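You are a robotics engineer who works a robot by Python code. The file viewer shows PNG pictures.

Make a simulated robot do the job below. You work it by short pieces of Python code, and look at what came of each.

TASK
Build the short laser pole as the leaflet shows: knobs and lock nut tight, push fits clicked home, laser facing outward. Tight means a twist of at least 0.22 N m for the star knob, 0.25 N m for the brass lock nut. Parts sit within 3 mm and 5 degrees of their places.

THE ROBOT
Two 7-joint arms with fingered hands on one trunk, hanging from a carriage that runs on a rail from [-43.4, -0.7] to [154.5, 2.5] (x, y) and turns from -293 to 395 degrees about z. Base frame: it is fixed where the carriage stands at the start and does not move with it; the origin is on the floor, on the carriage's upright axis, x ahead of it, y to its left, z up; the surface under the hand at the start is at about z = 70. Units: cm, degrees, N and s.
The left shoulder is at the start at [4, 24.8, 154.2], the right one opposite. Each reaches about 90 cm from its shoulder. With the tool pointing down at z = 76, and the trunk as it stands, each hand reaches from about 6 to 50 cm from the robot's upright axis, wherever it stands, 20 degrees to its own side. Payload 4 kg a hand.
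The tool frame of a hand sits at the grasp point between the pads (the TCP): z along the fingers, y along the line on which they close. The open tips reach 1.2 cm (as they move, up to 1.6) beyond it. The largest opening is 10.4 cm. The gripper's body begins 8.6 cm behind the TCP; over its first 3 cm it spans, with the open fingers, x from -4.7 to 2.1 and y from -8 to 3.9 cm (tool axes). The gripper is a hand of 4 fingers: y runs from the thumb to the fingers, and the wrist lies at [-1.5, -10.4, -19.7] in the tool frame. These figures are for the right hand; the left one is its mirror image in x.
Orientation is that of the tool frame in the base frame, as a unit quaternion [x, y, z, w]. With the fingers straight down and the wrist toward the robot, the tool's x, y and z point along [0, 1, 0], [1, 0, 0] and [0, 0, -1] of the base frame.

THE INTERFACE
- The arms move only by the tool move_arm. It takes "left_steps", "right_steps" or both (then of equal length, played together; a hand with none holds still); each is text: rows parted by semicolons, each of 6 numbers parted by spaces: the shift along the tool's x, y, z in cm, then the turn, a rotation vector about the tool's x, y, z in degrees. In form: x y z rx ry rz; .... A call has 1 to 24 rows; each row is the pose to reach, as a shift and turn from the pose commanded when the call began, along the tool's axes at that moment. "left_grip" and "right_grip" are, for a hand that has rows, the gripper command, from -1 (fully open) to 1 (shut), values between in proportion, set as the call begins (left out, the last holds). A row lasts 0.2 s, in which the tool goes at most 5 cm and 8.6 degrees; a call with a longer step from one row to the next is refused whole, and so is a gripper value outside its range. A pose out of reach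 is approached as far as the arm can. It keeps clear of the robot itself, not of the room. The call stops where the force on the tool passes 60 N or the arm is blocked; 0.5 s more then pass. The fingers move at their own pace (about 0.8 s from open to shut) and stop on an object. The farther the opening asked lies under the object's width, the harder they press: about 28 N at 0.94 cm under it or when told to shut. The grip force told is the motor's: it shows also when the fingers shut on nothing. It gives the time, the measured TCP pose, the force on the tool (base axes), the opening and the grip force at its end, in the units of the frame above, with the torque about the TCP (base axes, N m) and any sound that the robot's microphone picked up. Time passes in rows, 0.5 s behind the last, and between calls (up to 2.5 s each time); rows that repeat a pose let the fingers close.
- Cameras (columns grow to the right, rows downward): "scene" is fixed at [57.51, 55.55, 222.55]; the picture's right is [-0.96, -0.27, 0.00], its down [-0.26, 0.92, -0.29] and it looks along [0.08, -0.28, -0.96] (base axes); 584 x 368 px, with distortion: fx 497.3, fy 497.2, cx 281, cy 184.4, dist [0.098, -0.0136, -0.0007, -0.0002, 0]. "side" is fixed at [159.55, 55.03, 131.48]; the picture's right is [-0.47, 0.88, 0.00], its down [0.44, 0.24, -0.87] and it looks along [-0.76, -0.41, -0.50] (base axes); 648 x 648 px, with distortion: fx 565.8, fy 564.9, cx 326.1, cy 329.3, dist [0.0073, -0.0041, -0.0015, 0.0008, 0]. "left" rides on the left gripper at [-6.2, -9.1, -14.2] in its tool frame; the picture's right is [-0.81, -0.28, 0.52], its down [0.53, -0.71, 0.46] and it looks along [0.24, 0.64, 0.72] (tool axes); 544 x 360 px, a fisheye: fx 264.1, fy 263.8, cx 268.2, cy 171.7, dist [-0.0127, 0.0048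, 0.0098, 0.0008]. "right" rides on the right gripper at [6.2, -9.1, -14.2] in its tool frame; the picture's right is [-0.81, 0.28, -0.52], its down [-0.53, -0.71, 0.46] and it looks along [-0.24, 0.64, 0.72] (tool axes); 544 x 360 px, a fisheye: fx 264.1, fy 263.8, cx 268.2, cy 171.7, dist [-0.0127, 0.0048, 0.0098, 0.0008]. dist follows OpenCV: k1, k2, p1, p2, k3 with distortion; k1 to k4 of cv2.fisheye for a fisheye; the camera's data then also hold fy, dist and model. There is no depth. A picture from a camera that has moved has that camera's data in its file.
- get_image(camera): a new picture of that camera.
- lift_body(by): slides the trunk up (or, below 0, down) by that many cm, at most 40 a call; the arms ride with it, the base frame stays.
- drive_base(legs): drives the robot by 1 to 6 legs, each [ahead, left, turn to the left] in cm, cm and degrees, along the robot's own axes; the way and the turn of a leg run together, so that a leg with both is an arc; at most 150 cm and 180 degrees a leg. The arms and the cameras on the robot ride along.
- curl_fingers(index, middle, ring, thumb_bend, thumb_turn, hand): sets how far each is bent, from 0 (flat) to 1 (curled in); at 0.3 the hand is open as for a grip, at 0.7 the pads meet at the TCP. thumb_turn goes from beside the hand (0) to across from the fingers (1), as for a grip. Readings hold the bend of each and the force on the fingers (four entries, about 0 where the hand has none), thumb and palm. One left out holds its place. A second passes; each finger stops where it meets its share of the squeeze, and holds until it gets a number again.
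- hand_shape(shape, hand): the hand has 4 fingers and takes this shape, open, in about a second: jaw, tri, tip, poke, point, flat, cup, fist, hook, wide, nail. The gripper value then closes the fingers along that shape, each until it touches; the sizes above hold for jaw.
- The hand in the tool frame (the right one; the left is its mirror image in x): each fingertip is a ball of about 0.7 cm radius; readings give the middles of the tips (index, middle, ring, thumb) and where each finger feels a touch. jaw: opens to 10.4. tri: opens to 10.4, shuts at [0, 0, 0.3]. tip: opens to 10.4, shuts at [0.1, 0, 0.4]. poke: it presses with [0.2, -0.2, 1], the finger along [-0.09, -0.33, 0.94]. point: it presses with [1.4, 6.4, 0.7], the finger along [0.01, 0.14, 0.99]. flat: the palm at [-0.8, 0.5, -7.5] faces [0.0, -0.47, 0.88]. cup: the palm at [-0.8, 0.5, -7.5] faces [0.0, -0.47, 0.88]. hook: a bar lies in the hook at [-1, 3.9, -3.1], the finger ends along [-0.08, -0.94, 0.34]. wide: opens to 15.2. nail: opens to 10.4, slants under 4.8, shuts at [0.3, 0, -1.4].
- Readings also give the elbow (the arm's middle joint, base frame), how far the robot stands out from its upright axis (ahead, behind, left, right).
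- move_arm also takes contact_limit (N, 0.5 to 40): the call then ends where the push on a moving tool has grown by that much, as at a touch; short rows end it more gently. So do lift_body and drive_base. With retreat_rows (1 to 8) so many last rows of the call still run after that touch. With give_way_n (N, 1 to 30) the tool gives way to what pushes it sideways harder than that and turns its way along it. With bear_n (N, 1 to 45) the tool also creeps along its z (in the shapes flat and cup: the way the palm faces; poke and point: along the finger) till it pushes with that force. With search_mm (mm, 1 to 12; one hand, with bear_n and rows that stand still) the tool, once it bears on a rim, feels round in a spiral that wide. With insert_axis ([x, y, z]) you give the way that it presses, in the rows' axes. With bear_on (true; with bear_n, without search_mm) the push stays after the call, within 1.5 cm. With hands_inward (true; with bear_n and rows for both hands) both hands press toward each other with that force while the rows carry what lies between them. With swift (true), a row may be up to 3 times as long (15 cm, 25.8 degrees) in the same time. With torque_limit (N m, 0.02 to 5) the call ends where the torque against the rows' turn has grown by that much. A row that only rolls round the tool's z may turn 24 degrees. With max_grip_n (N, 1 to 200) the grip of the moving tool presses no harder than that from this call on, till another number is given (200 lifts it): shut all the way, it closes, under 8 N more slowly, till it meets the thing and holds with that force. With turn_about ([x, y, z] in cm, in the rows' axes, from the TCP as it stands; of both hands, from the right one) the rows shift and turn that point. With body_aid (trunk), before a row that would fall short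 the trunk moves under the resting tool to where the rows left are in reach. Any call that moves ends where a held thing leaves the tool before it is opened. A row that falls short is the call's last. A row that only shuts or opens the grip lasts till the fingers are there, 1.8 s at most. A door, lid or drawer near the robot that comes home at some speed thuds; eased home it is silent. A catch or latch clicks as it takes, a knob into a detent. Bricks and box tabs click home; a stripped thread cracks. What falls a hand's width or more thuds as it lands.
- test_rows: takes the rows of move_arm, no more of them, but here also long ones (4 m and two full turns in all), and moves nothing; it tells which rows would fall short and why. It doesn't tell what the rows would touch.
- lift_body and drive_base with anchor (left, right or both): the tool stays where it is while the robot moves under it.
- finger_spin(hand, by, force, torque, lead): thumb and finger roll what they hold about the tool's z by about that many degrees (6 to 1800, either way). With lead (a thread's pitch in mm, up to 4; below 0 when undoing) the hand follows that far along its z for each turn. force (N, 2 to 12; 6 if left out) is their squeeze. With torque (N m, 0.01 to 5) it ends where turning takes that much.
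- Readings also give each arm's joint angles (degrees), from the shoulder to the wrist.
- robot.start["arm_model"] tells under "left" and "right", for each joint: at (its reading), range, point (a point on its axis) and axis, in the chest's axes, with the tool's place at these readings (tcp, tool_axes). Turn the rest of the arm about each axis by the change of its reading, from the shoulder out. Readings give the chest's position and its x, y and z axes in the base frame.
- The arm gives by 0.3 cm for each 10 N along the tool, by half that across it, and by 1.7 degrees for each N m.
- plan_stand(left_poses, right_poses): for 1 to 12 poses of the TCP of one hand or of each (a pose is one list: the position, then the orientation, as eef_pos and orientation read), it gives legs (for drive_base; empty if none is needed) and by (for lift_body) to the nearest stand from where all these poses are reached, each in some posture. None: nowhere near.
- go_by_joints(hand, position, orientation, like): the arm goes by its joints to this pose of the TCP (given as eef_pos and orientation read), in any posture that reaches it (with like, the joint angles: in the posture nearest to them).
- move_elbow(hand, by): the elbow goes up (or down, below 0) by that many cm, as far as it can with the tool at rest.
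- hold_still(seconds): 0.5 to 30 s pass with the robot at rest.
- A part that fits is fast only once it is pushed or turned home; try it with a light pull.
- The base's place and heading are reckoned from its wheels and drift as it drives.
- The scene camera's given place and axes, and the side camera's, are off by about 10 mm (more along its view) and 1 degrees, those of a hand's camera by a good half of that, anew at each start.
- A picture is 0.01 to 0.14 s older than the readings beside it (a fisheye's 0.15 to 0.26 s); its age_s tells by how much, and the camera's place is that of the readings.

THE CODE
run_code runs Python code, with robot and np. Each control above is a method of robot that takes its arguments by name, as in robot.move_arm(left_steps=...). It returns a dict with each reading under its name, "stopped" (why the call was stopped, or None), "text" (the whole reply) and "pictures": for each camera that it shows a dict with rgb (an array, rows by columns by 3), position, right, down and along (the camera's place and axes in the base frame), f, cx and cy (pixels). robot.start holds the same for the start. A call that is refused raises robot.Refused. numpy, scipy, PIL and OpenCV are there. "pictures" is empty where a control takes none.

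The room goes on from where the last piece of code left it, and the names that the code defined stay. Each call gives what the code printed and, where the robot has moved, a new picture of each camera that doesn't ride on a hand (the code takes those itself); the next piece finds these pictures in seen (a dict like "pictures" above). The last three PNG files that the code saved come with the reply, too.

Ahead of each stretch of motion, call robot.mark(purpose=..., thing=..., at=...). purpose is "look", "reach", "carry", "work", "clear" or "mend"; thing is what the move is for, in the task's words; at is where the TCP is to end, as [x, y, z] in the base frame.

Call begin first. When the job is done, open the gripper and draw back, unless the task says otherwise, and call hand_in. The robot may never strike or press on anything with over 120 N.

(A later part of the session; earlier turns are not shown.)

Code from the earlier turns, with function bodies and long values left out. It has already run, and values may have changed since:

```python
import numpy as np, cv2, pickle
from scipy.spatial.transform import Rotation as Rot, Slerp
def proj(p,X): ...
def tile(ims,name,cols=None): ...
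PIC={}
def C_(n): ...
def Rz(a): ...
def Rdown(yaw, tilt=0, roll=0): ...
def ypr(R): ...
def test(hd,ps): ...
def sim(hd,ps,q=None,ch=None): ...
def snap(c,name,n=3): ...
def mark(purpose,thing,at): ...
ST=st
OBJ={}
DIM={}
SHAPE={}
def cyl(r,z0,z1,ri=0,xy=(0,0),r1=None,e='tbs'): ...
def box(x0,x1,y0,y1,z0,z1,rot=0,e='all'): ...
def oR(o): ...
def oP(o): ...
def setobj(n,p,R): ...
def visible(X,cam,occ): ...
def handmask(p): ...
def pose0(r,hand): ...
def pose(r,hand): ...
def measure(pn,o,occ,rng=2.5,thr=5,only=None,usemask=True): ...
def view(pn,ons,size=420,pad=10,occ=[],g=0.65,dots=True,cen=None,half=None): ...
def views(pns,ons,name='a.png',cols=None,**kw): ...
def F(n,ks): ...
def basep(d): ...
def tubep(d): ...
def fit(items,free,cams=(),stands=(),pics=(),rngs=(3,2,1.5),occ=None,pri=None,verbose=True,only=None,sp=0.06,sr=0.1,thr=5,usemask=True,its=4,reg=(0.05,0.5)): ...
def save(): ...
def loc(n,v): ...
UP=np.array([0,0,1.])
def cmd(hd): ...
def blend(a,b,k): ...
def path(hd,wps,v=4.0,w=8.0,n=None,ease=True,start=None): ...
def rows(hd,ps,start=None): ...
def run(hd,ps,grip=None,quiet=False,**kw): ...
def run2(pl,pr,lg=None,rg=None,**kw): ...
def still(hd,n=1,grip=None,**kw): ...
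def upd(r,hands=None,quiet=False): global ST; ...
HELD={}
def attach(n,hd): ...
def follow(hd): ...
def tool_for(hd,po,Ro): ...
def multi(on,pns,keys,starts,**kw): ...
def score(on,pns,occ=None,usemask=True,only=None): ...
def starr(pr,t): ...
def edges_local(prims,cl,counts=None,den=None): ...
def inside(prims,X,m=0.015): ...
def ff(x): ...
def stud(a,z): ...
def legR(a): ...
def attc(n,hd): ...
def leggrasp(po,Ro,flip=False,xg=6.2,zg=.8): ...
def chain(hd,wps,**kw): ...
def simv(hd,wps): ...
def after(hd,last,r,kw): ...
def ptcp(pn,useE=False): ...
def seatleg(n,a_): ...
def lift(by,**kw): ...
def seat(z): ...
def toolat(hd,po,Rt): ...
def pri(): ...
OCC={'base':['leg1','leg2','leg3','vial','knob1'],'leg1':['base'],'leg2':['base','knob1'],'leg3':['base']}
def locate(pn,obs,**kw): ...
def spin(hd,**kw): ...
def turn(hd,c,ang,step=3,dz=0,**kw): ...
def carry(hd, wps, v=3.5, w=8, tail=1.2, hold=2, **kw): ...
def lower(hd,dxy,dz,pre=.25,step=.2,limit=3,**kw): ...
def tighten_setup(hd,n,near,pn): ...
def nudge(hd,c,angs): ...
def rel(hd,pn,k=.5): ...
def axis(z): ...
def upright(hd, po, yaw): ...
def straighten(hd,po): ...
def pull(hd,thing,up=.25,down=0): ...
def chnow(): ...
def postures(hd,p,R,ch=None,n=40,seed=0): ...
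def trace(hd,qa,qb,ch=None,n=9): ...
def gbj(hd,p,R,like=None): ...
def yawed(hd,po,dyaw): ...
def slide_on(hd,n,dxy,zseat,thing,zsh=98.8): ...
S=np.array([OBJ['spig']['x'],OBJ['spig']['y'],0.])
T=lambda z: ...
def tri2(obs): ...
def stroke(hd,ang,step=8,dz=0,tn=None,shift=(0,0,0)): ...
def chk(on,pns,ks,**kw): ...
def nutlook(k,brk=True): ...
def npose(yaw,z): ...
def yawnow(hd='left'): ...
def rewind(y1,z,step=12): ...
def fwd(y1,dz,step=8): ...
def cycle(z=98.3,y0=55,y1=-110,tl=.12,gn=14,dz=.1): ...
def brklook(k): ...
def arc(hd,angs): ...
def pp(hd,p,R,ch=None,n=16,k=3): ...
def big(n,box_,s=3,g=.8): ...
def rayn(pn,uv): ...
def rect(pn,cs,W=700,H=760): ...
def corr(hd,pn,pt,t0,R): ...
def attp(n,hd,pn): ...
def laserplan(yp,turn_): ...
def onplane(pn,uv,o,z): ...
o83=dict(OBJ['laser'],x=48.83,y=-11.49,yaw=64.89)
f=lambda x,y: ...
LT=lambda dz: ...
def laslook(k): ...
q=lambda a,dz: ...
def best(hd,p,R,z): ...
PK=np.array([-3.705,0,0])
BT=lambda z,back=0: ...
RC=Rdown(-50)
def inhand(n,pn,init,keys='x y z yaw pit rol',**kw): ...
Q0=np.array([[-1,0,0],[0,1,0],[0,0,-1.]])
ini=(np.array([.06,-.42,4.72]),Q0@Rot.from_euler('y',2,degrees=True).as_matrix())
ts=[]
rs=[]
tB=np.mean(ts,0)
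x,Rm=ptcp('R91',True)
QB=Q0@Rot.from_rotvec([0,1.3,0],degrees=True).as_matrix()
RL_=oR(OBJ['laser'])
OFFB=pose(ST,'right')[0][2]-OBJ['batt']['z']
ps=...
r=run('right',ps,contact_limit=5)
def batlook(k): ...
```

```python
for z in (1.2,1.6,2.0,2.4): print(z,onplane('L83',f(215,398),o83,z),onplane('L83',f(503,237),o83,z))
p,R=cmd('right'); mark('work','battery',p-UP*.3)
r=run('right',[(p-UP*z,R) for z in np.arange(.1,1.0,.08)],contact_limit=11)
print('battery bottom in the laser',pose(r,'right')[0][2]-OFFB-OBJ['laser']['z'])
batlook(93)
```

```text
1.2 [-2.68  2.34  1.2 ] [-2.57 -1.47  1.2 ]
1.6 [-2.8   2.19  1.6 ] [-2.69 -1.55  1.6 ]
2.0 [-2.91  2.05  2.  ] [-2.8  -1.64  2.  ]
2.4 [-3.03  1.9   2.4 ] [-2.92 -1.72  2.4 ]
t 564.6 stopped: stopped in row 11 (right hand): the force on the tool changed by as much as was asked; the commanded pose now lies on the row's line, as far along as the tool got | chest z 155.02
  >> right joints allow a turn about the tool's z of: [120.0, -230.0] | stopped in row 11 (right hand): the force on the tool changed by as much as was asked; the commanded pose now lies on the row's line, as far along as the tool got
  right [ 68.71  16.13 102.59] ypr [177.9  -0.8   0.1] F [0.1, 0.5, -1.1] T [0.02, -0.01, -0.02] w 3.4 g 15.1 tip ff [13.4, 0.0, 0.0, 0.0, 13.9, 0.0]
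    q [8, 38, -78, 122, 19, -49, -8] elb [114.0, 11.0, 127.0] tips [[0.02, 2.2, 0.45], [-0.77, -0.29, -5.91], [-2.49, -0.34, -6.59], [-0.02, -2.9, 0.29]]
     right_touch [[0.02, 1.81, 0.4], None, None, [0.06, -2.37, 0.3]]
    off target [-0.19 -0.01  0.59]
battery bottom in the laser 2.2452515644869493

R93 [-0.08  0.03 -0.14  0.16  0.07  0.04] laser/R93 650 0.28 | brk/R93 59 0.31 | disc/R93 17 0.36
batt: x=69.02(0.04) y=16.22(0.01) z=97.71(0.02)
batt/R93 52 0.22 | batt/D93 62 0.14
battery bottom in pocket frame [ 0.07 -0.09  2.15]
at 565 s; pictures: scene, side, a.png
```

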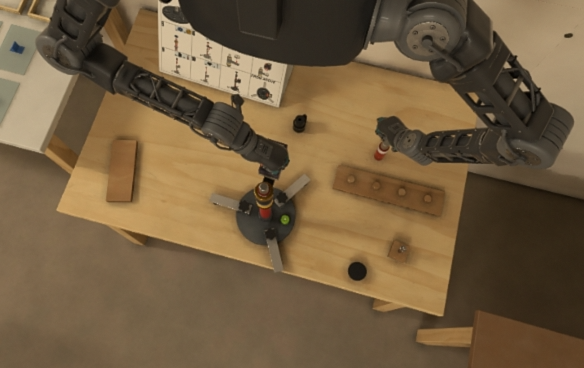

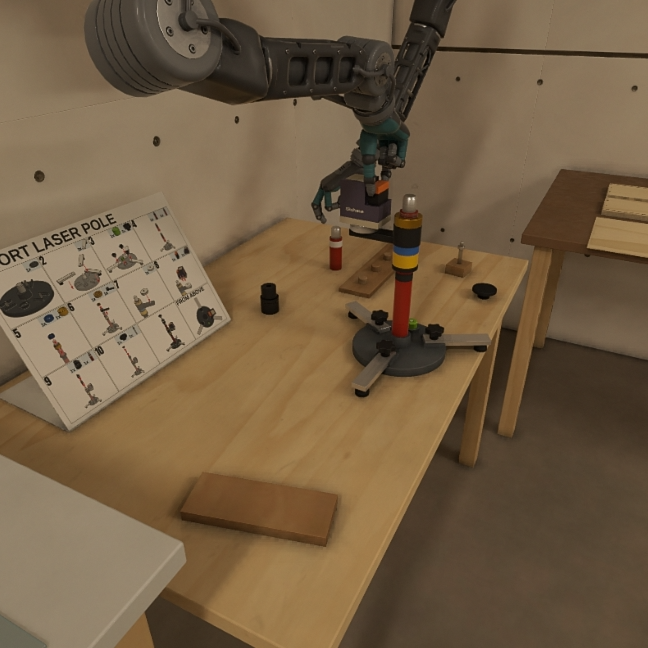

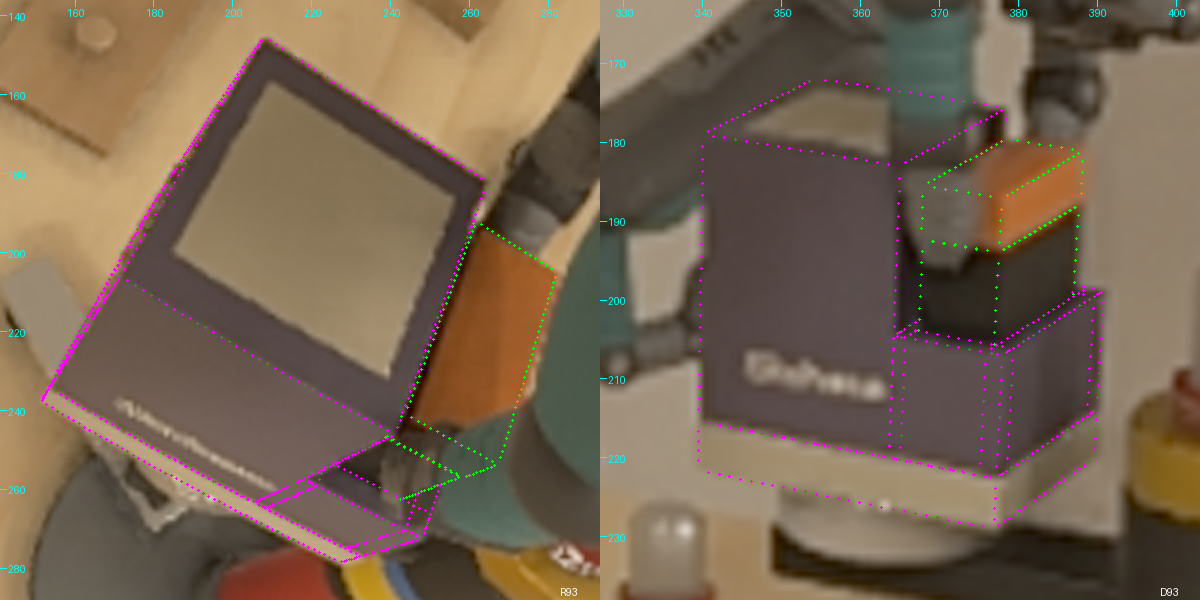

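```python
p,R=cmd('right'); print(p,pose(ST,'right')[0])
r=run('right',[(p-UP*z,R) for z in np.arange(.15,1.3,.09)],contact_limit=18,grip=1,max_grip_n=20)
print('battery bottom in the laser',pose(r,'right')[0][2]-OFFB-OBJ['laser']['z'])
batlook(94)
```

```text
[ 68.71  16.13 102.59] [ 68.71  16.13 102.59]
t 567.7 stopped: None | chest z 155.05
  >> right joints allow a turn about the tool's z of: [120.0, -230.0] | heard: snap
  right [ 68.76  16.19 102.24] ypr [178.1  -1.   -0.2] F [3.9, 0.7, 16.3] T [-0.01, -0.1, 0.12] w 3.2 g 20.0 tip ff [18.4, 0.0, 0.0, 0.0, 22.8, 0.0]
    q [8, 37, -78, 120, 19, -48, -9] elb [114.0, 11.0, 128.0] tips [[0.0, 2.12, 0.36], [-0.77, -0.29, -5.91], [-2.49, -0.34, -6.59], [-0.05, -2.99, 0.34]]
     right_touch [[0.01, 1.72, 0.5], None, None, [0.03, -2.5, 0.3]]
    off target [0.05 0.06 0.88]
battery bottom in the laser 1.8952515644869408

R94 [-0.01  0.03 -0.09  0.11  0.02 -0.04] laser/R94 649 0.25 | brk/R94 59 0.19 | disc/R94 18 0.29
batt: x=69.06(0.03) y=16.33(0.01) z=97.44(0.02)
batt/R94 59 0.23 | batt/D94 58 0.07
battery bottom in pocket frame [-0.05 -0.05  1.88]
at 568 s; pictures: scene, side, a.png
```

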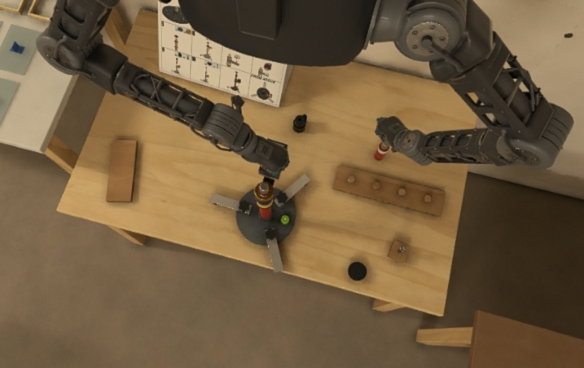

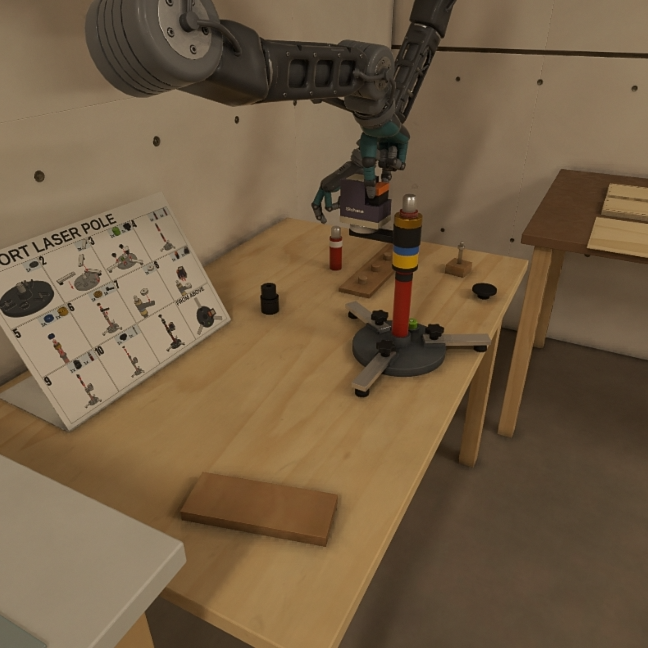

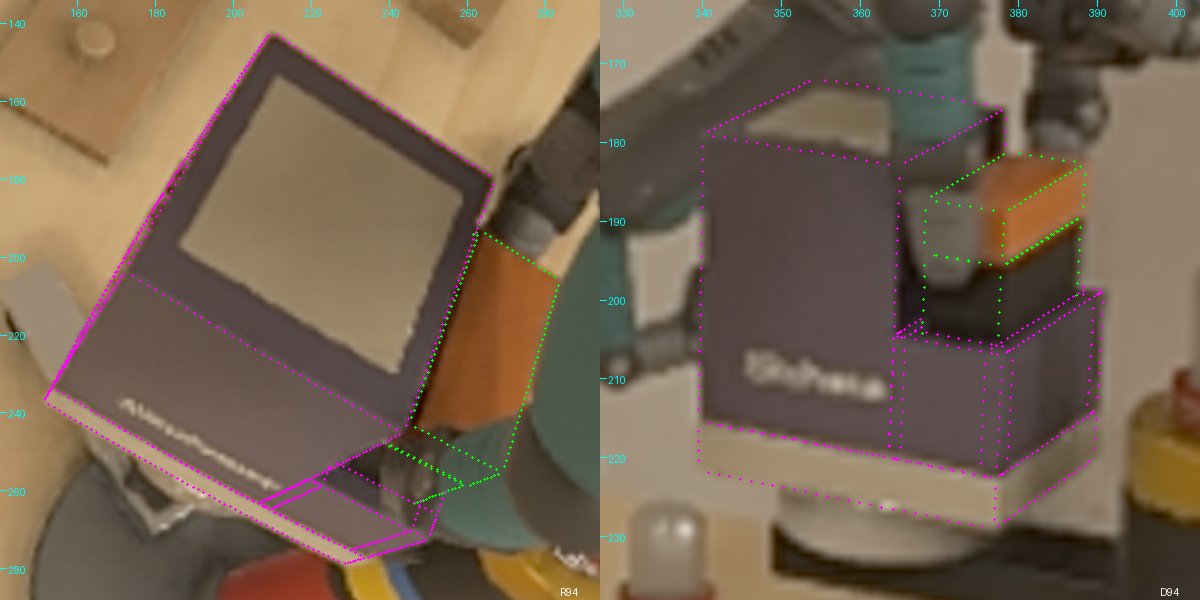

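```python
p,R=cmd('right'); pm=pose(ST,'right')[0]; mark('work','battery',pm)
t=pm+np.array([.08,0,.25])
r=run('right',[((p+t)/2,R),(t-UP*.2,R)]+[(t,R)]*3)
batlook(95); save()
P0=loc('clamp',(0,0,3)); cand=[]
for n,p_ in PIC.items():
    try:
        c=C_(n); uv=proj(c,P0)[0]; d=(P0-c['position']); H,W=p_['rgb'].shape[:2]
        if d@c['along']>0 and 25<uv[0]<W-25 and 20<uv[1]<H-20 and p_['cam'] in('left','right'): cand.append((round(float(np.linalg.norm(d))),n))
    except Exception as e: pass
cand.sort(); print(cand[:30])
tile([view(n,['clamp'],size=330,dots=False,g=.4,pad=6) for d,n in cand[:13]]+[view(n,['clamp'],size=330,dots=False,g=.4,pad=4) for n in('D95','S89')],'b.png',5)
```

```text
t 568.8 stopped: None | chest z 155.03
  >> right joints allow a turn about the tool's z of: [120.0, -230.0]
  right [ 68.95  16.24 102.41] ypr [178.1  -1.   -0.2] F [-1.1, 2.4, -3.9] T [0.04, 0.11, 0.07] w 3.2 g 20.0 tip ff [19.8, 0.0, 0.0, 0.0, 18.5, 0.0]
    q [8, 38, -78, 121, 19, -48, -9] elb [114.0, 11.0, 128.0] tips [[0.07, 2.19, 0.39], [-0.77, -0.29, -5.91], [-2.49, -0.34, -6.59], [0.08, -2.81, 0.3]]
     right_mean force [-1.0, 2.34, -3.73]
     right_touch [[0.15, 1.77, 0.41], None, None, [0.07, -2.38, 0.25]]
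    off target [ 0.11  0.05 -0.08]

R95 [-0.04  0.03 -0.12  0.03  0.05  0.08] laser/R95 625 0.27 | brk/R95 59 0.24 | disc/R95 19 0.37
batt: x=69.19(0.03) y=16.34(0.01) z=97.58(0.02)
batt/R95 70 0.22 | batt/D95 60 0.09
battery bottom in pocket frame [-0.06  0.07  2.02]
[(16, 'R29'), (20, 'R21'), (21, 'L2'), (24, 'L1'), (25, 'R39'), (25, 'R42'), (28, 'L84'), (28, 'L85'), (28, 'R38'), (30, 'L83'), (40, 'R3'), (40, 'R4'), (41, 'L82'), (41, 'R2'), (42, 'L81'), (46, 'R0'), (48, 'R11'), (49, 'R10'), (49, 'R94'), (49, 'R95'), (50, 'L25'), (50, 'R92'), (50, 'R93'), (51, 'R81'), (51, 'R82'), (51, 'R83'), (51, 'R86'), (51, 'R87'), (51, 'R88'), (51, 'R91')]
at 569 s; pictures: scene, side, a.png, b.png
```

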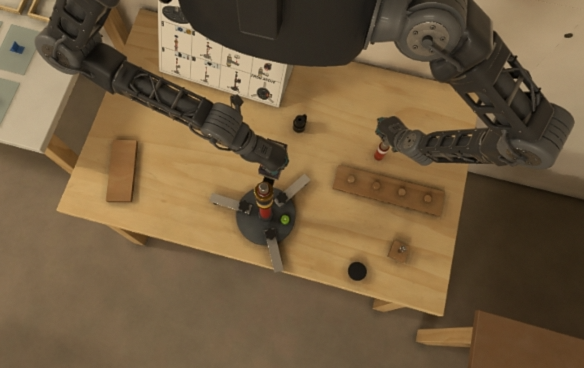

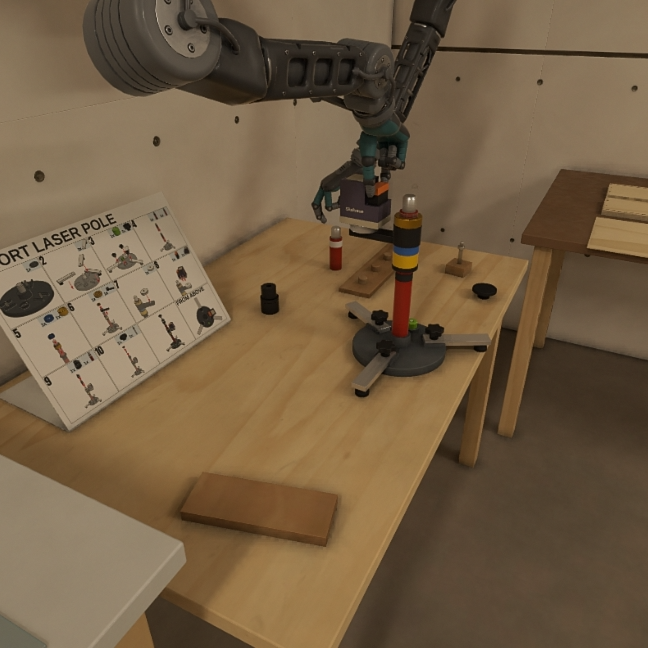

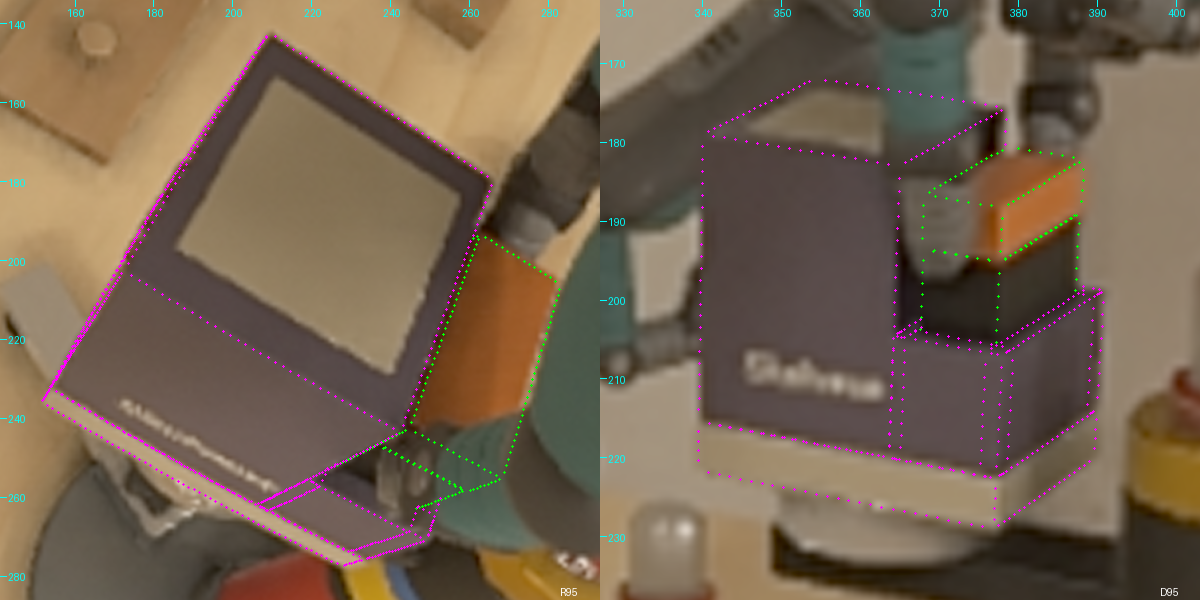

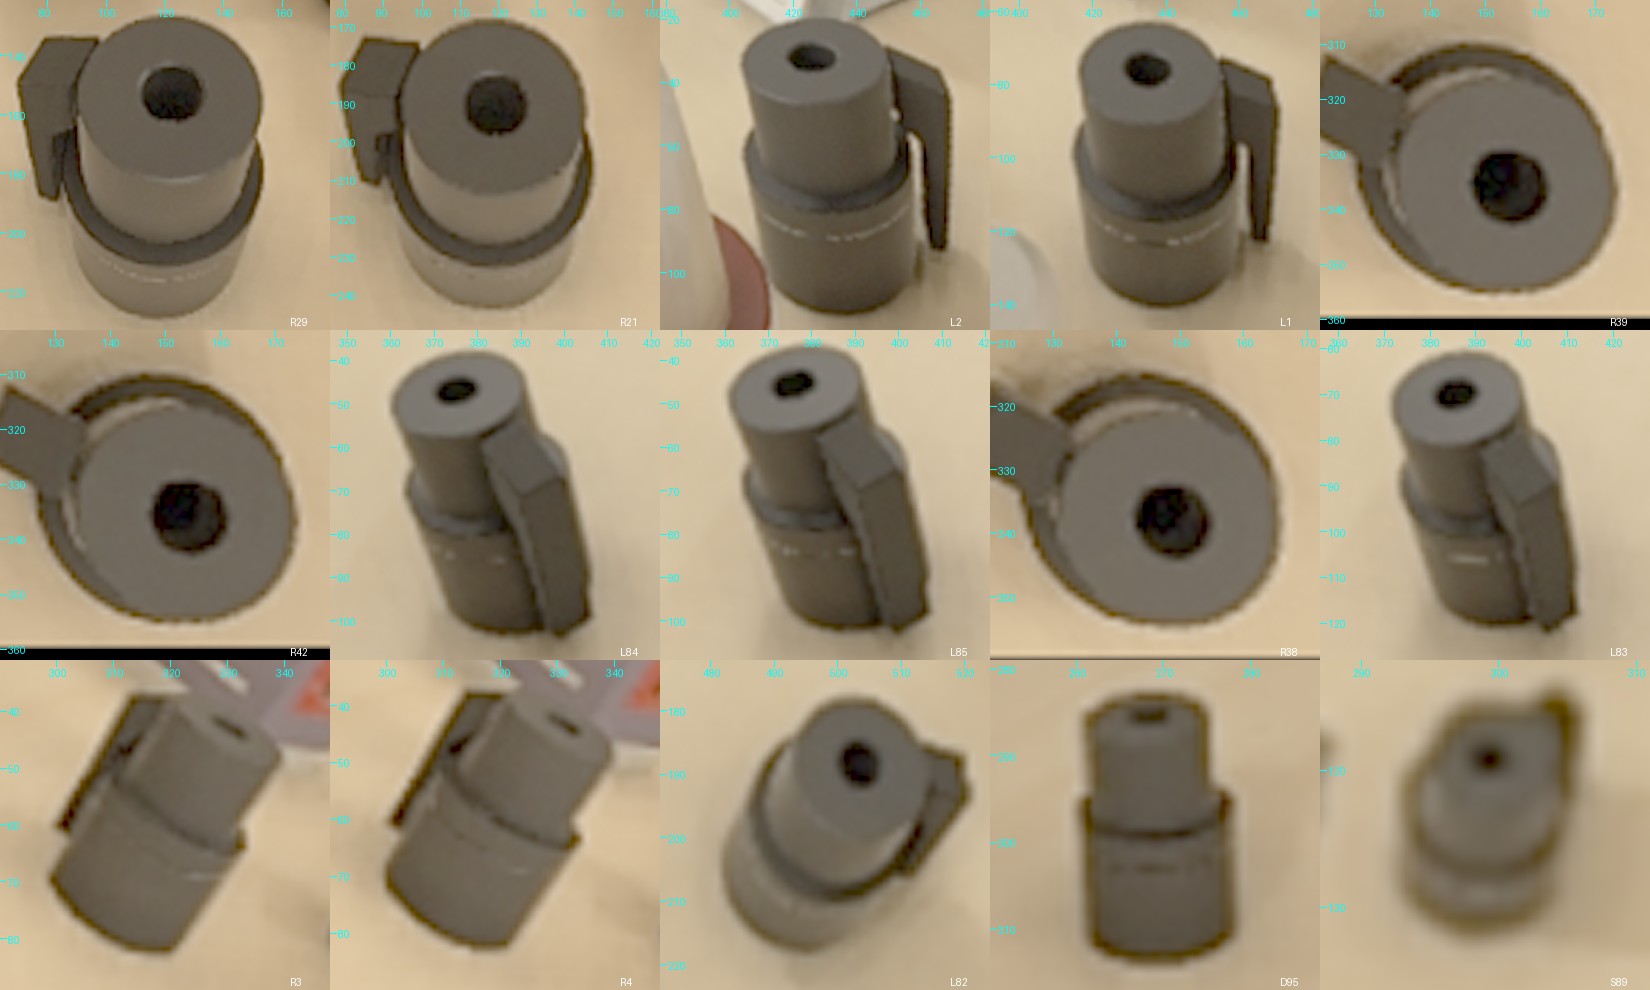

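```python
DIM['clamp'].update(l0=2.35,l1=2.9,lw=1.1,lz0=.9,lz1=5.2,lz2=3.9)
SHAPE['clamp']=lambda d:[cyl(d['r'],0,d['z1']),cyl(d['r2'],d['z1'],d['h'],ri=d['ri']),box(d['l0'],d['l1'],-d['lw']/2,d['lw']/2,d['lz0'],d['lz1']),box(1.4,d['l0'],-d['lw']/2,d['lw']/2,d['lz2'],d['lz1'])]
pl=['R29','R21','L2','L1','R39','L84','R38','L83','L82']
for pn in pl[:0]: pass
multi('clamp',pl,'yaw',[dict(yaw=a) for a in (-45,-35,-25,-15,0)],rngs=(4,3,2))
fit([('clamp',pl+['D95','S89'])],F('clamp','x y yaw')+F('@clamp','r z1 r2 h ri l0 l1 lw lz0 lz1'),pics=['R29','L2','L1','L82'],rngs=(2.5,1.5))
tile([view(n,['clamp'],size=330,g=.4,pad=4) for n in pl+['S89']],'a.png',5)
```

```text
clamp: yaw=242.64(0.13)
clamp/R29 385 0.36 | clamp/R21 345 0.55 | clamp/L2 363 0.51 | clamp/L1 337 0.32 | clamp/R39 358 0.39 | clamp/L84 302 0.56 | clamp/R38 331 0.60 | clamp/L83 281 0.57 | clamp/L82 227 0.43
clamp: x=67.06(0.00) y=-9.57(0.00) yaw=241.13(0.15)
@clamp: r=2.02(0.00) z1=3.50(0.02) r2=1.59(0.00) h=6.09(0.01) ri=0.52(0.01) l0=2.36(0.01) l1=2.83(0.01) lw=1.18(0.01) lz0=0.73(0.03) lz1=5.28(0.02)
R29 [-0.05 -0.09 -0.04 -0.06  0.05  0.03] L2 [-0.01 -0.01  0.07  0.01 -0.05 -0.  ] L1 [ 0.01  0.07  0.07  0.05 -0.05  0.05] L82 [ 0.05  0.01  0.04  0.   -0.08  0.03] clamp/R29 393 0.21 | clamp/R21 351 0.35 | clamp/L2 364 0.29 | clamp/L1 342 0.33 | clamp/R39 357 0.17 | clamp/L84 313 0.62 | clamp/R38 328 0.27 | clamp/L83 295 0.64 | clamp/L82 236 0.37 | clamp/D95 141 0.27 | clamp/S89 121 0.28
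at 569 s; pictures: a.png
```

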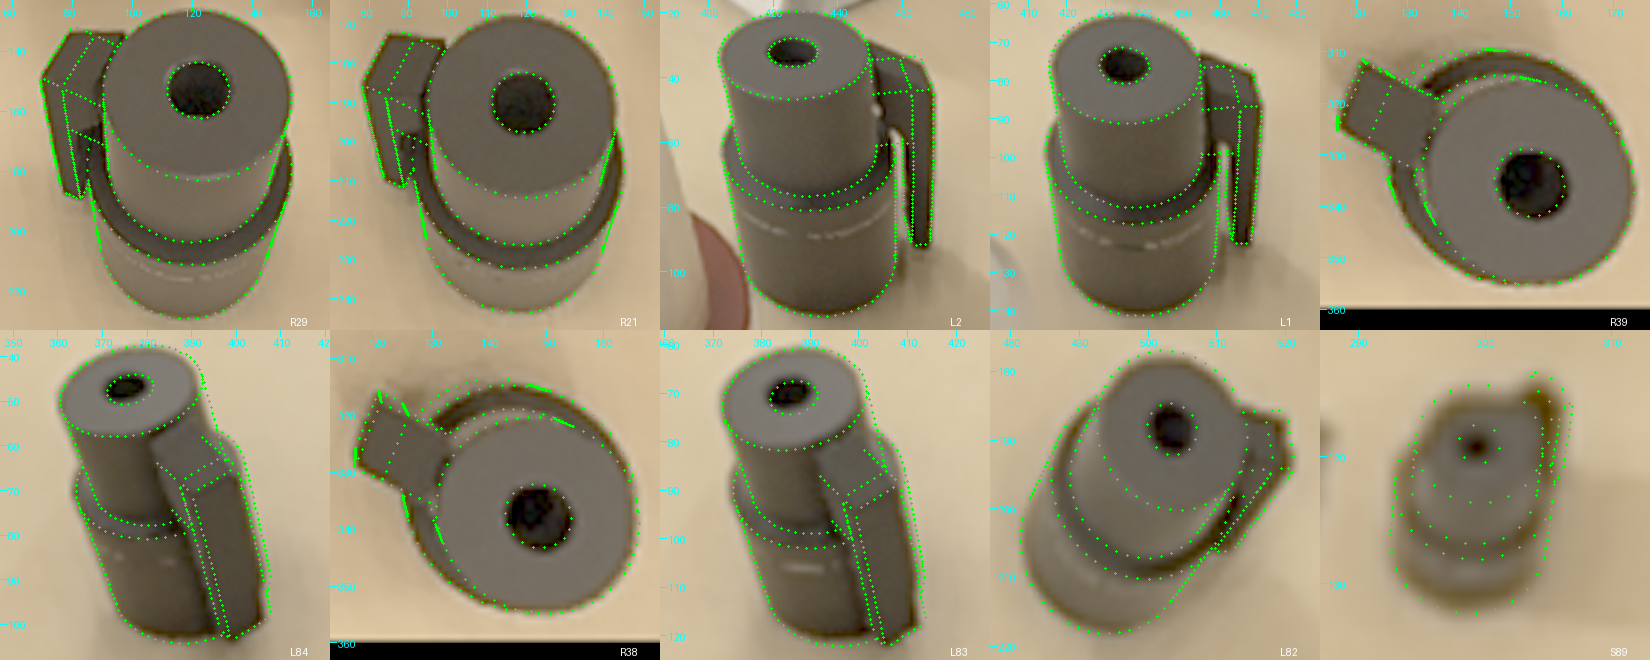

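```python
HELD.pop('right',None)
snap('left','L96'); 
fit([('tubeC',['L96','D60','S60','D61','S61','R39','R21'])],F('tubeC','x y')+F('@'+OBJ['tubeC']['dim'],'r h sr sz'),pics=['L96'],rngs=(2,1.3))
x,Rm=ptcp('L96',True); print('grip point in tool',Rm.T@(loc('tubeC',(0,0,9.6))-x))
g=corr('left','L96',loc('tubeC',(0,0,9.6)),(0,-.15,.38),RC)
RK=Rdown(171); gK=loc('clamp',(0,0,5.0))-RK@np.array([0,-.15,.38])
p,R=cmd('right')
wr=[(p+UP*4,R),(np.array([71,6,106.]),Rdown(176)),(np.array([68.5,-5,94.]),Rdown(173)),(gK+UP*7,RK),(gK+UP*4,RK)]
pr=[(p-UP*.15,R)]*2+path('right',wr,n=17)+[wr[-1]]*2
sim('right',pr); test('right',pr); print([x_[0].round(1).tolist() for x_ in pr[:14]])
tile([view('L96',['tubeC'],size=600,pad=25)],'a.png',1)
```

```text
tubeC: x=39.63(0.02) y=-7.08(0.01)
@tubeC: r=1.53(0.01) h=8.41(0.03) sr=1.28(0.02) sz=11.10(0.03)
L96 [ 0.02  0.01  0.01  0.04 -0.02  0.01] tubeC/L96 164 0.33 | tubeC/D60 100 0.09 | tubeC/S60 73 0.35 | tubeC/D61 100 0.09 | tubeC/S61 73 0.34 | tubeC/R39 169 0.28 | tubeC/R21 50 0.09
grip point in tool [ 0.34 -0.13  4.  ]
sim err 0.01 margin 11 elbow ymin -8 [-28.  11. -67.  63. -64. -10.  40.] [101.  -8. 126.]
test: every row is in reach
right fingertips at the last pose, as now bent (base frame): [[64.9, -9.3, 79.2], [67.4, -8.8, 85.5], [67.8, -7.1, 86.2], [69.8, -10.1, 79.3]]
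[[68.8, 16.2, 102.3], [68.8, 16.2, 102.3], [68.8, 16.2, 104.3], [69.0, 15.5, 106.5], [69.8, 12.7, 106.4], [70.5, 9.8, 106.3], [70.9, 6.9, 106.1], [70.9, 4.1, 105.4], [70.5, 1.8, 103.7], [70.0, -0.2, 101.5], [69.5, -1.9, 99.2], [69.0, -3.4, 96.8], [68.5, -4.9, 94.2], [68.1, -6.3, 91.7]]
at 569 s; pictures: scene, side, a.png
```

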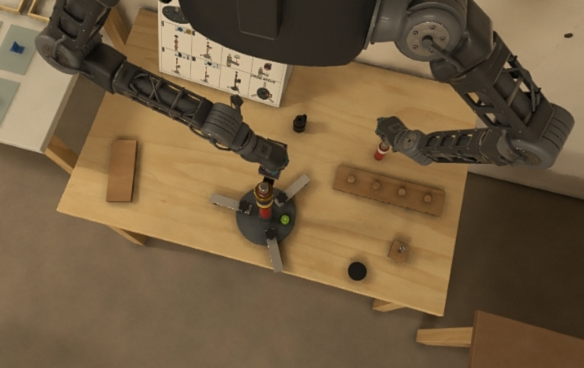

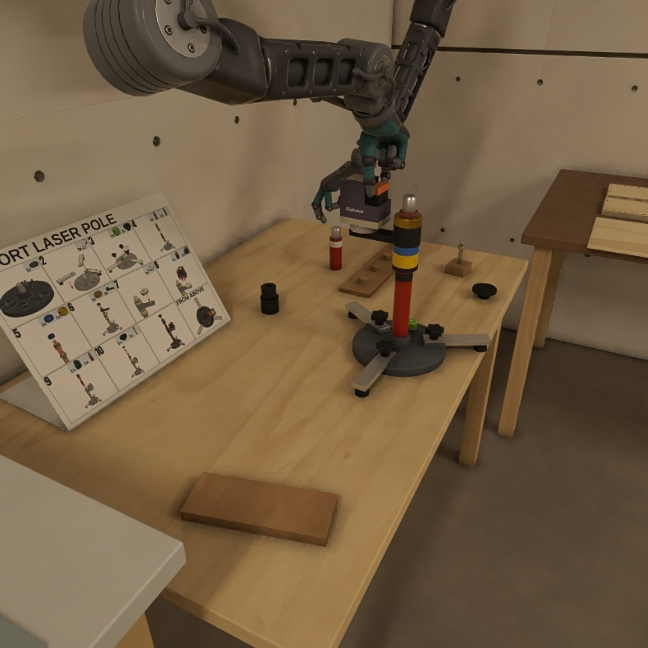

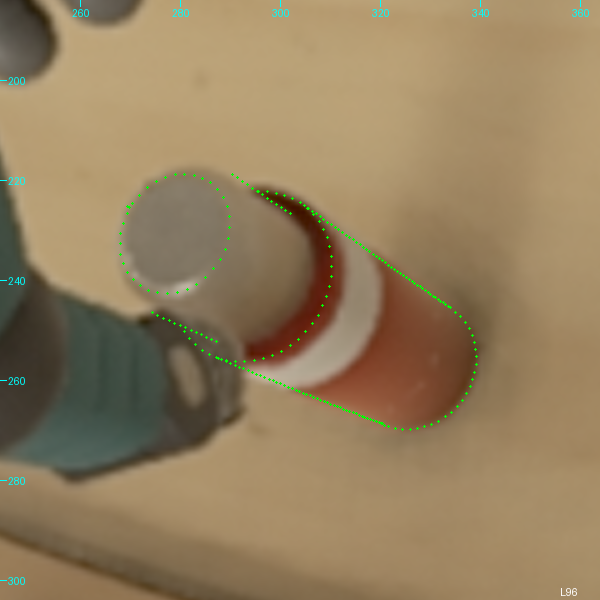

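```python
mark('reach','short tube',g)
pl_=path('left',[(g+UP*2.2,RC),(g,RC)],n=12)
r=run2(pl_,pr,rg=-.15)
mark('reach','black clamp',gK)
r=upd(robot.hand_shape(shape='tri',hand='right'),'right')
for c_,n in [('left','L'),('right','R'),('side','D'),('scene','S')]: snap(c_,n+'97')
locate('L97',['tubeC']); locate('R97',['clamp'])
for hd,pn,pt in(('left','L97',loc('tubeC',(0,0,9.6))),('right','R97',loc('clamp',(0,0,5.0)))):
    x,Rm=ptcp(pn,True); print(hd,'grip point in tool',Rm.T@(pt-x))
chk('laser',['D97','S97'],'x y z yaw pit'); chk('batt',['D97','S97'],'x y z'); chk('brk',['D97','S97'],'z yaw pit')
tile([view('L97',['tubeC'],size=500,pad=30),view('R97',['clamp'],size=500,pad=30),view('D97',['laser','batt','disc','brk'],size=500,occ=['laser','batt','disc'])],'a.png',3)
```

```text
t 573.1 stopped: None | chest z 155.05
  >> left joints allow a turn about the tool's z of: [180.0, -170.0] | right joints allow a turn about the tool's z of: [0.0, -50.0]
  left [39.83 -6.99 80.22] ypr [309.9  -0.3  -0.2] F [-0.2, -0.2, -0.3] T [0.02, 0.01, -0.01] w 4.9 g 0.1 tri ff [0.0, 0.0, 0.0, 0.0, 0.1, 0.1]
    q [13, 52, -112, 78, 104, -18, -139] elb [23.0, 7.0, 133.0] tips [[-0.84, 3.19, 0.39], [0.84, 3.06, 0.41], [2.5, -0.75, -5.62], [0.03, -3.26, 0.27]]
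     left_mean force [-0.11, 0.3, 0.14]
  right [67.09 -9.31 79.62] ypr [170.9  -0.2  -0. ] F [-1.1, 0.6, 0.3] T [0.02, -0.03, -0.01] w 6.29 g 0.0 tip ff [0.0, 0.1, 0.0, 0.0, 0.1, 0.0]
    q [-31, 11, -62, 63, -59, -8, 30] elb [100.0, -9.0, 126.0] tips [[-0.06, 3.66, 0.47], [-0.89, -0.44, -4.74], [-2.45, -0.62, -5.66], [0.01, -3.78, 0.34]]
     right_mean force [0.08, -0.18, -0.19]
t 574.0 stopped: None | chest z 155.05
  right [67.06 -9.31 79.63] ypr [170.9  -0.2  -0. ] F [-0.3, -0.6, -0.2] T [0.0, -0.03, 0.0] w 9.09 g 0.1 tri ff [0.0, 0.1, 0.0, 0.0, 0.1, 0.0]
    q [-31, 11, -61, 63, -59, -8, 30] elb [100.0, -9.0, 126.0] tips [[0.8, 5.8, 0.22], [-0.95, 5.24, 0.42], [-2.45, -0.62, -5.66], [0.02, -5.76, 0.14]]

L97 [-0.07 -0.05 -0.04 -0.03  0.07 -0.04] tubeC/L97 199 0.31

R97 [-0.04  0.02  0.03  0.04  0.03  0.01] clamp/R97 310 0.23
left grip point in tool [-0.02  0.    0.58]
right grip point in tool [ 0.27 -0.11  4.45]
laser: x=68.96(0.02) y=12.62(0.03) z=95.51(0.02) yaw=-91.77(0.31) pit=0.98(0.33)
laser/D97 345 0.32 | laser/S97 309 0.28
batt: x=68.94(0.05) y=16.23(0.03) z=97.46(0.03)
batt/D97 111 0.12 | batt/S97 73 0.35
brk: z=92.94(0.02) yaw=-90.57(0.75) pit=0.50(0.31)
brk/D97 135 0.20 | brk/S97 75 0.21
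at 574 s; pictures: scene, side, a.png
```

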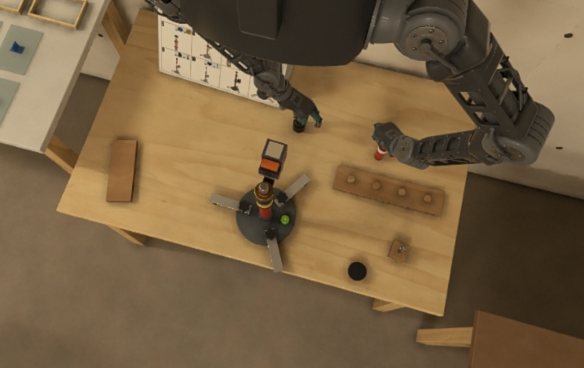

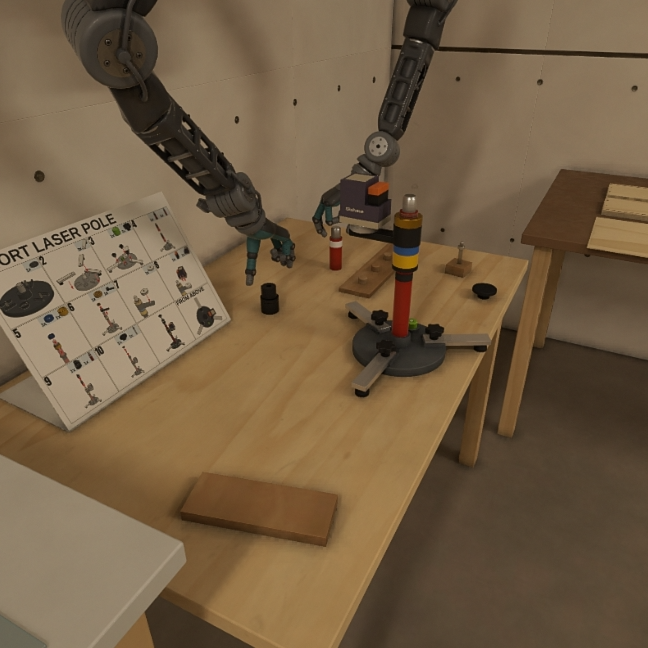

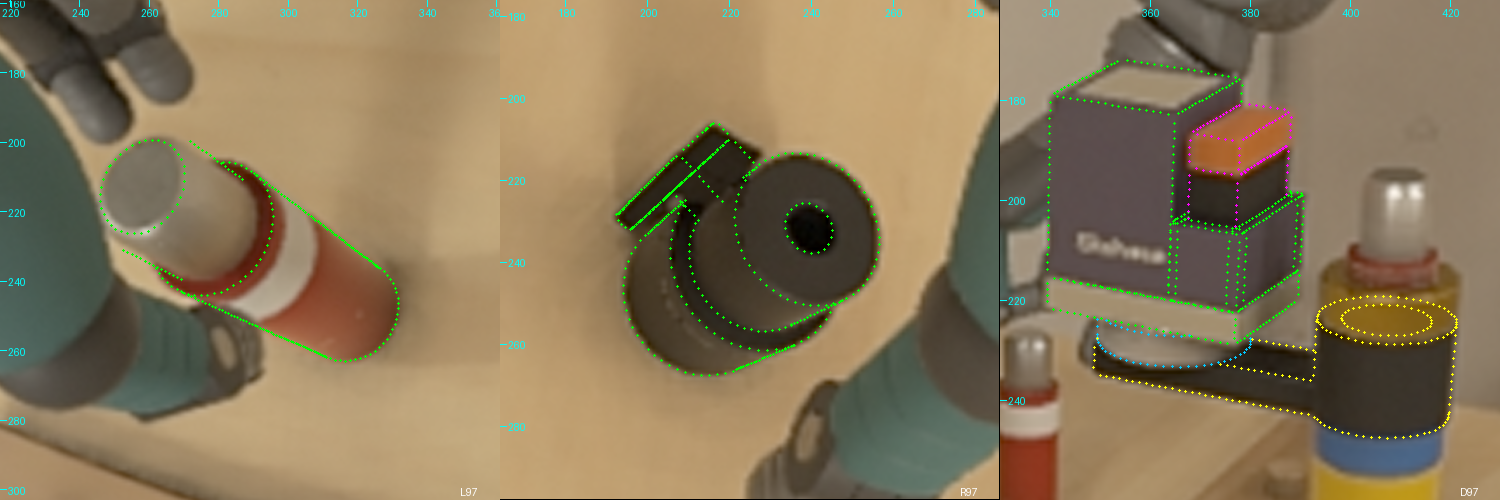

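```python
g2=corr('right','R97',loc('clamp',(0,0,5.0)),(0,-.15,.38),RK)
pr=path('right',[(g2+UP*2,RK),(g2,RK)],n=7)+[(g2,RK)]
r=run2([cmd('left')]*len(pr),pr,lg=1,rg=-.1,max_grip_n=18)
snap('left','L98');snap('right','R98'); locate('R98',['clamp'])
x,Rm=ptcp('R98',True); e=Rm.T@(loc('clamp',(0,0,5.0))-x); print('clamp grip point in tool',e)
PIC['L98']['E']=PIC['L97']['E'].copy(); fit([('tubeC',['L98'])],F('tubeC','x y')); attp('tubeC','left','L98')
if abs(e[0])<.25 and abs(e[1]+.15)<.35:
    r=still('right',2,grip=1,max_grip_n=18)
    snap('right','R99'); PIC['R99']['E']=PIC['R98']['E'].copy(); fit([('clamp',['R99'])],F('clamp','x y yaw')); attp('clamp','right','R99')
    tile([view('L98',['tubeC'],size=500,pad=30),view('R99',['clamp'],size=500,pad=30)],'a.png',2)
```

```text
t 576.4 stopped: None | chest z 155.05
  >> left joints allow a turn about the tool's z of: [180.0, -170.0] | right joints allow a turn about the tool's z of: [0.0, 0.0]
  left [39.8  -7.01 80.21] ypr [309.9  -0.3  -0.2] F [0.2, -0.3, -0.6] T [-0.01, 0.01, 0.02] w 1.9 g 18.1 tri ff [7.2, 7.3, 0.1, 0.1, 15.3, 0.0]
    q [13, 52, -112, 78, 104, -18, -139] elb [23.0, 7.0, 133.0] tips [[-0.83, 1.57, 0.35], [1.0, 1.64, 0.27], [2.49, -0.67, -5.9], [-0.07, -1.47, 0.12]]
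     left_touch [[-0.59, 1.23, 0.45], [0.8, 1.08, 0.32], None, [-0.09, -1.02, 0.21]]
  right [66.92 -9.57 75.75] ypr [170.9  -0.2  -0.1] F [0.6, 0.5, -0.4] T [-0.03, 0.0, 0.02] w 5.61 g 0.0 tri ff [0.0, 0.1, 0.0, 0.1, 0.0, 0.0]
    q [-36, -6, -32, 47, -70, 10, 12] elb [92.0, -11.0, 127.0] tips [[0.88, 3.58, 0.45], [-0.79, 3.49, 0.41], [-2.46, -0.74, -5.51], [-0.03, -3.59, 0.29]]

R98 [-0.06  0.03  0.    0.06  0.01  0.01] clamp/R98 286 0.38
clamp grip point in tool [-0.03 -0.27  0.52]
tubeC: x=39.54(0.03) y=-7.03(0.01)
tubeC/L98 154 0.40
in hand tubeC [ 0.   -0.14 10.17]
t 578.6 stopped: None | chest z 155.05
  >> right joints allow a turn about the tool's z of: [0.0, 0.0]
  right [66.96 -9.59 75.74] ypr [170.9  -0.2  -0. ] F [0.2, 0.1, -0.1] T [0.05, 0.02, 0.06] w 2.49 g 12.8 tri ff [3.8, 5.3, 0.0, 0.0, 9.7, 0.0]
    q [-36, -6, -31, 47, -70, 10, 12] elb [92.0, -11.0, 127.0] tips [[0.92, 1.71, 0.39], [-0.89, 1.82, 0.43], [-2.48, -0.72, -5.89], [0.07, -2.19, 0.31]]
     right_mean force [-0.09, -0.1, 0.14]
     right_touch [[0.47, 1.35, 0.39], [-0.67, 1.27, 0.42], None, [0.12, -1.57, 0.3]]
    off target [ 0.01 -0.03  0.1 ]
clamp: x=67.08(0.01) y=-9.56(0.01) yaw=238.57(0.73)
clamp/R99 228 0.35
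in hand clamp [-0.03 -0.26  5.51]
at 579 s; pictures: scene, side, a.png
```

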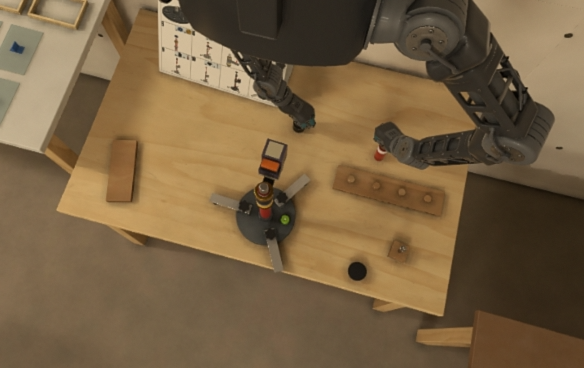

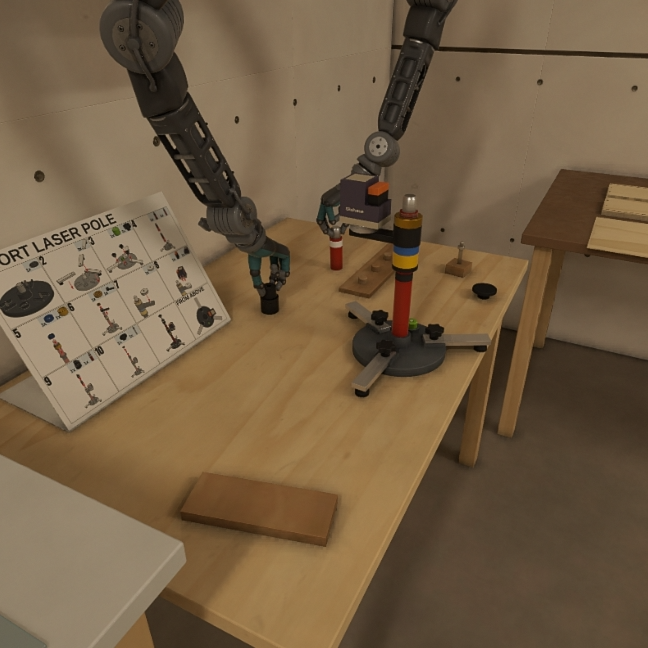

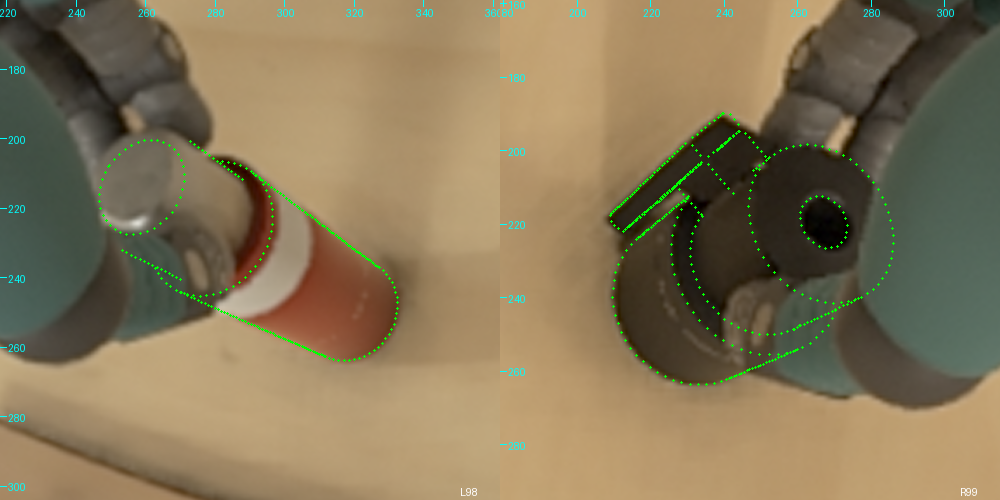

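```python
t=upright('left',S+UP*102.15,-55); p,R=cmd('left')
pl_=carry('left',[(p+UP*9+np.array([1,1,0]),R),(np.array([50,12,103.]),Rdown(-53)),(np.array([62,21.5,113.]),Rdown(-55)),t],v=3.8,tail=.9)
p,R=cmd('right'); WK=(np.array([85,25,109.]),Rdown(199))
pr=path('right',[(p+UP*8+np.array([1.5,1,0]),R),(np.array([80,4,96.]),Rdown(183)),WK],n=len(pl_)-2)
print(len(pl_))
for hd,ps in (('left',pl_),('right',pr)): sim(hd,ps); test(hd,ps)
print([x_[0].round(1).tolist() for x_ in pl_[9:]])
```

```text
19
sim err 0.01 margin 15 elbow ymin 4 [ 38.  34. -79. 119.  79. -79. -70.] [ 31.  22. 133.]
test: every row is in reach
left fingertips at the last pose, as now bent (base frame): [[69.2, 20.3, 111.9], [70.7, 21.4, 112.0], [70.9, 24.0, 118.8], [68.2, 23.2, 112.1]]
sim err 0.00 margin 14 elbow ymin -11 [ 30.  65. -77. 127.  76. -48. -57.] [124.  16. 141.]
test: every row is in reach
right fingertips at the last pose, as now bent (base frame): [[83.7, 23.7, 108.5], [83.1, 25.3, 108.4], [84.8, 27.7, 114.7], [87.1, 25.7, 108.6]]
[[51.2, 13.5, 104.4], [53.1, 15.7, 106.8], [55.2, 17.8, 109.1], [57.7, 19.7, 111.3], [60.8, 21.2, 112.8], [64.6, 21.8, 113.1], [68.3, 22.1, 113.2], [69.1, 22.1, 112.5], [69.1, 22.1, 112.3], [69.1, 22.1, 112.3]]
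at 579 s; pictures: scene, side
```

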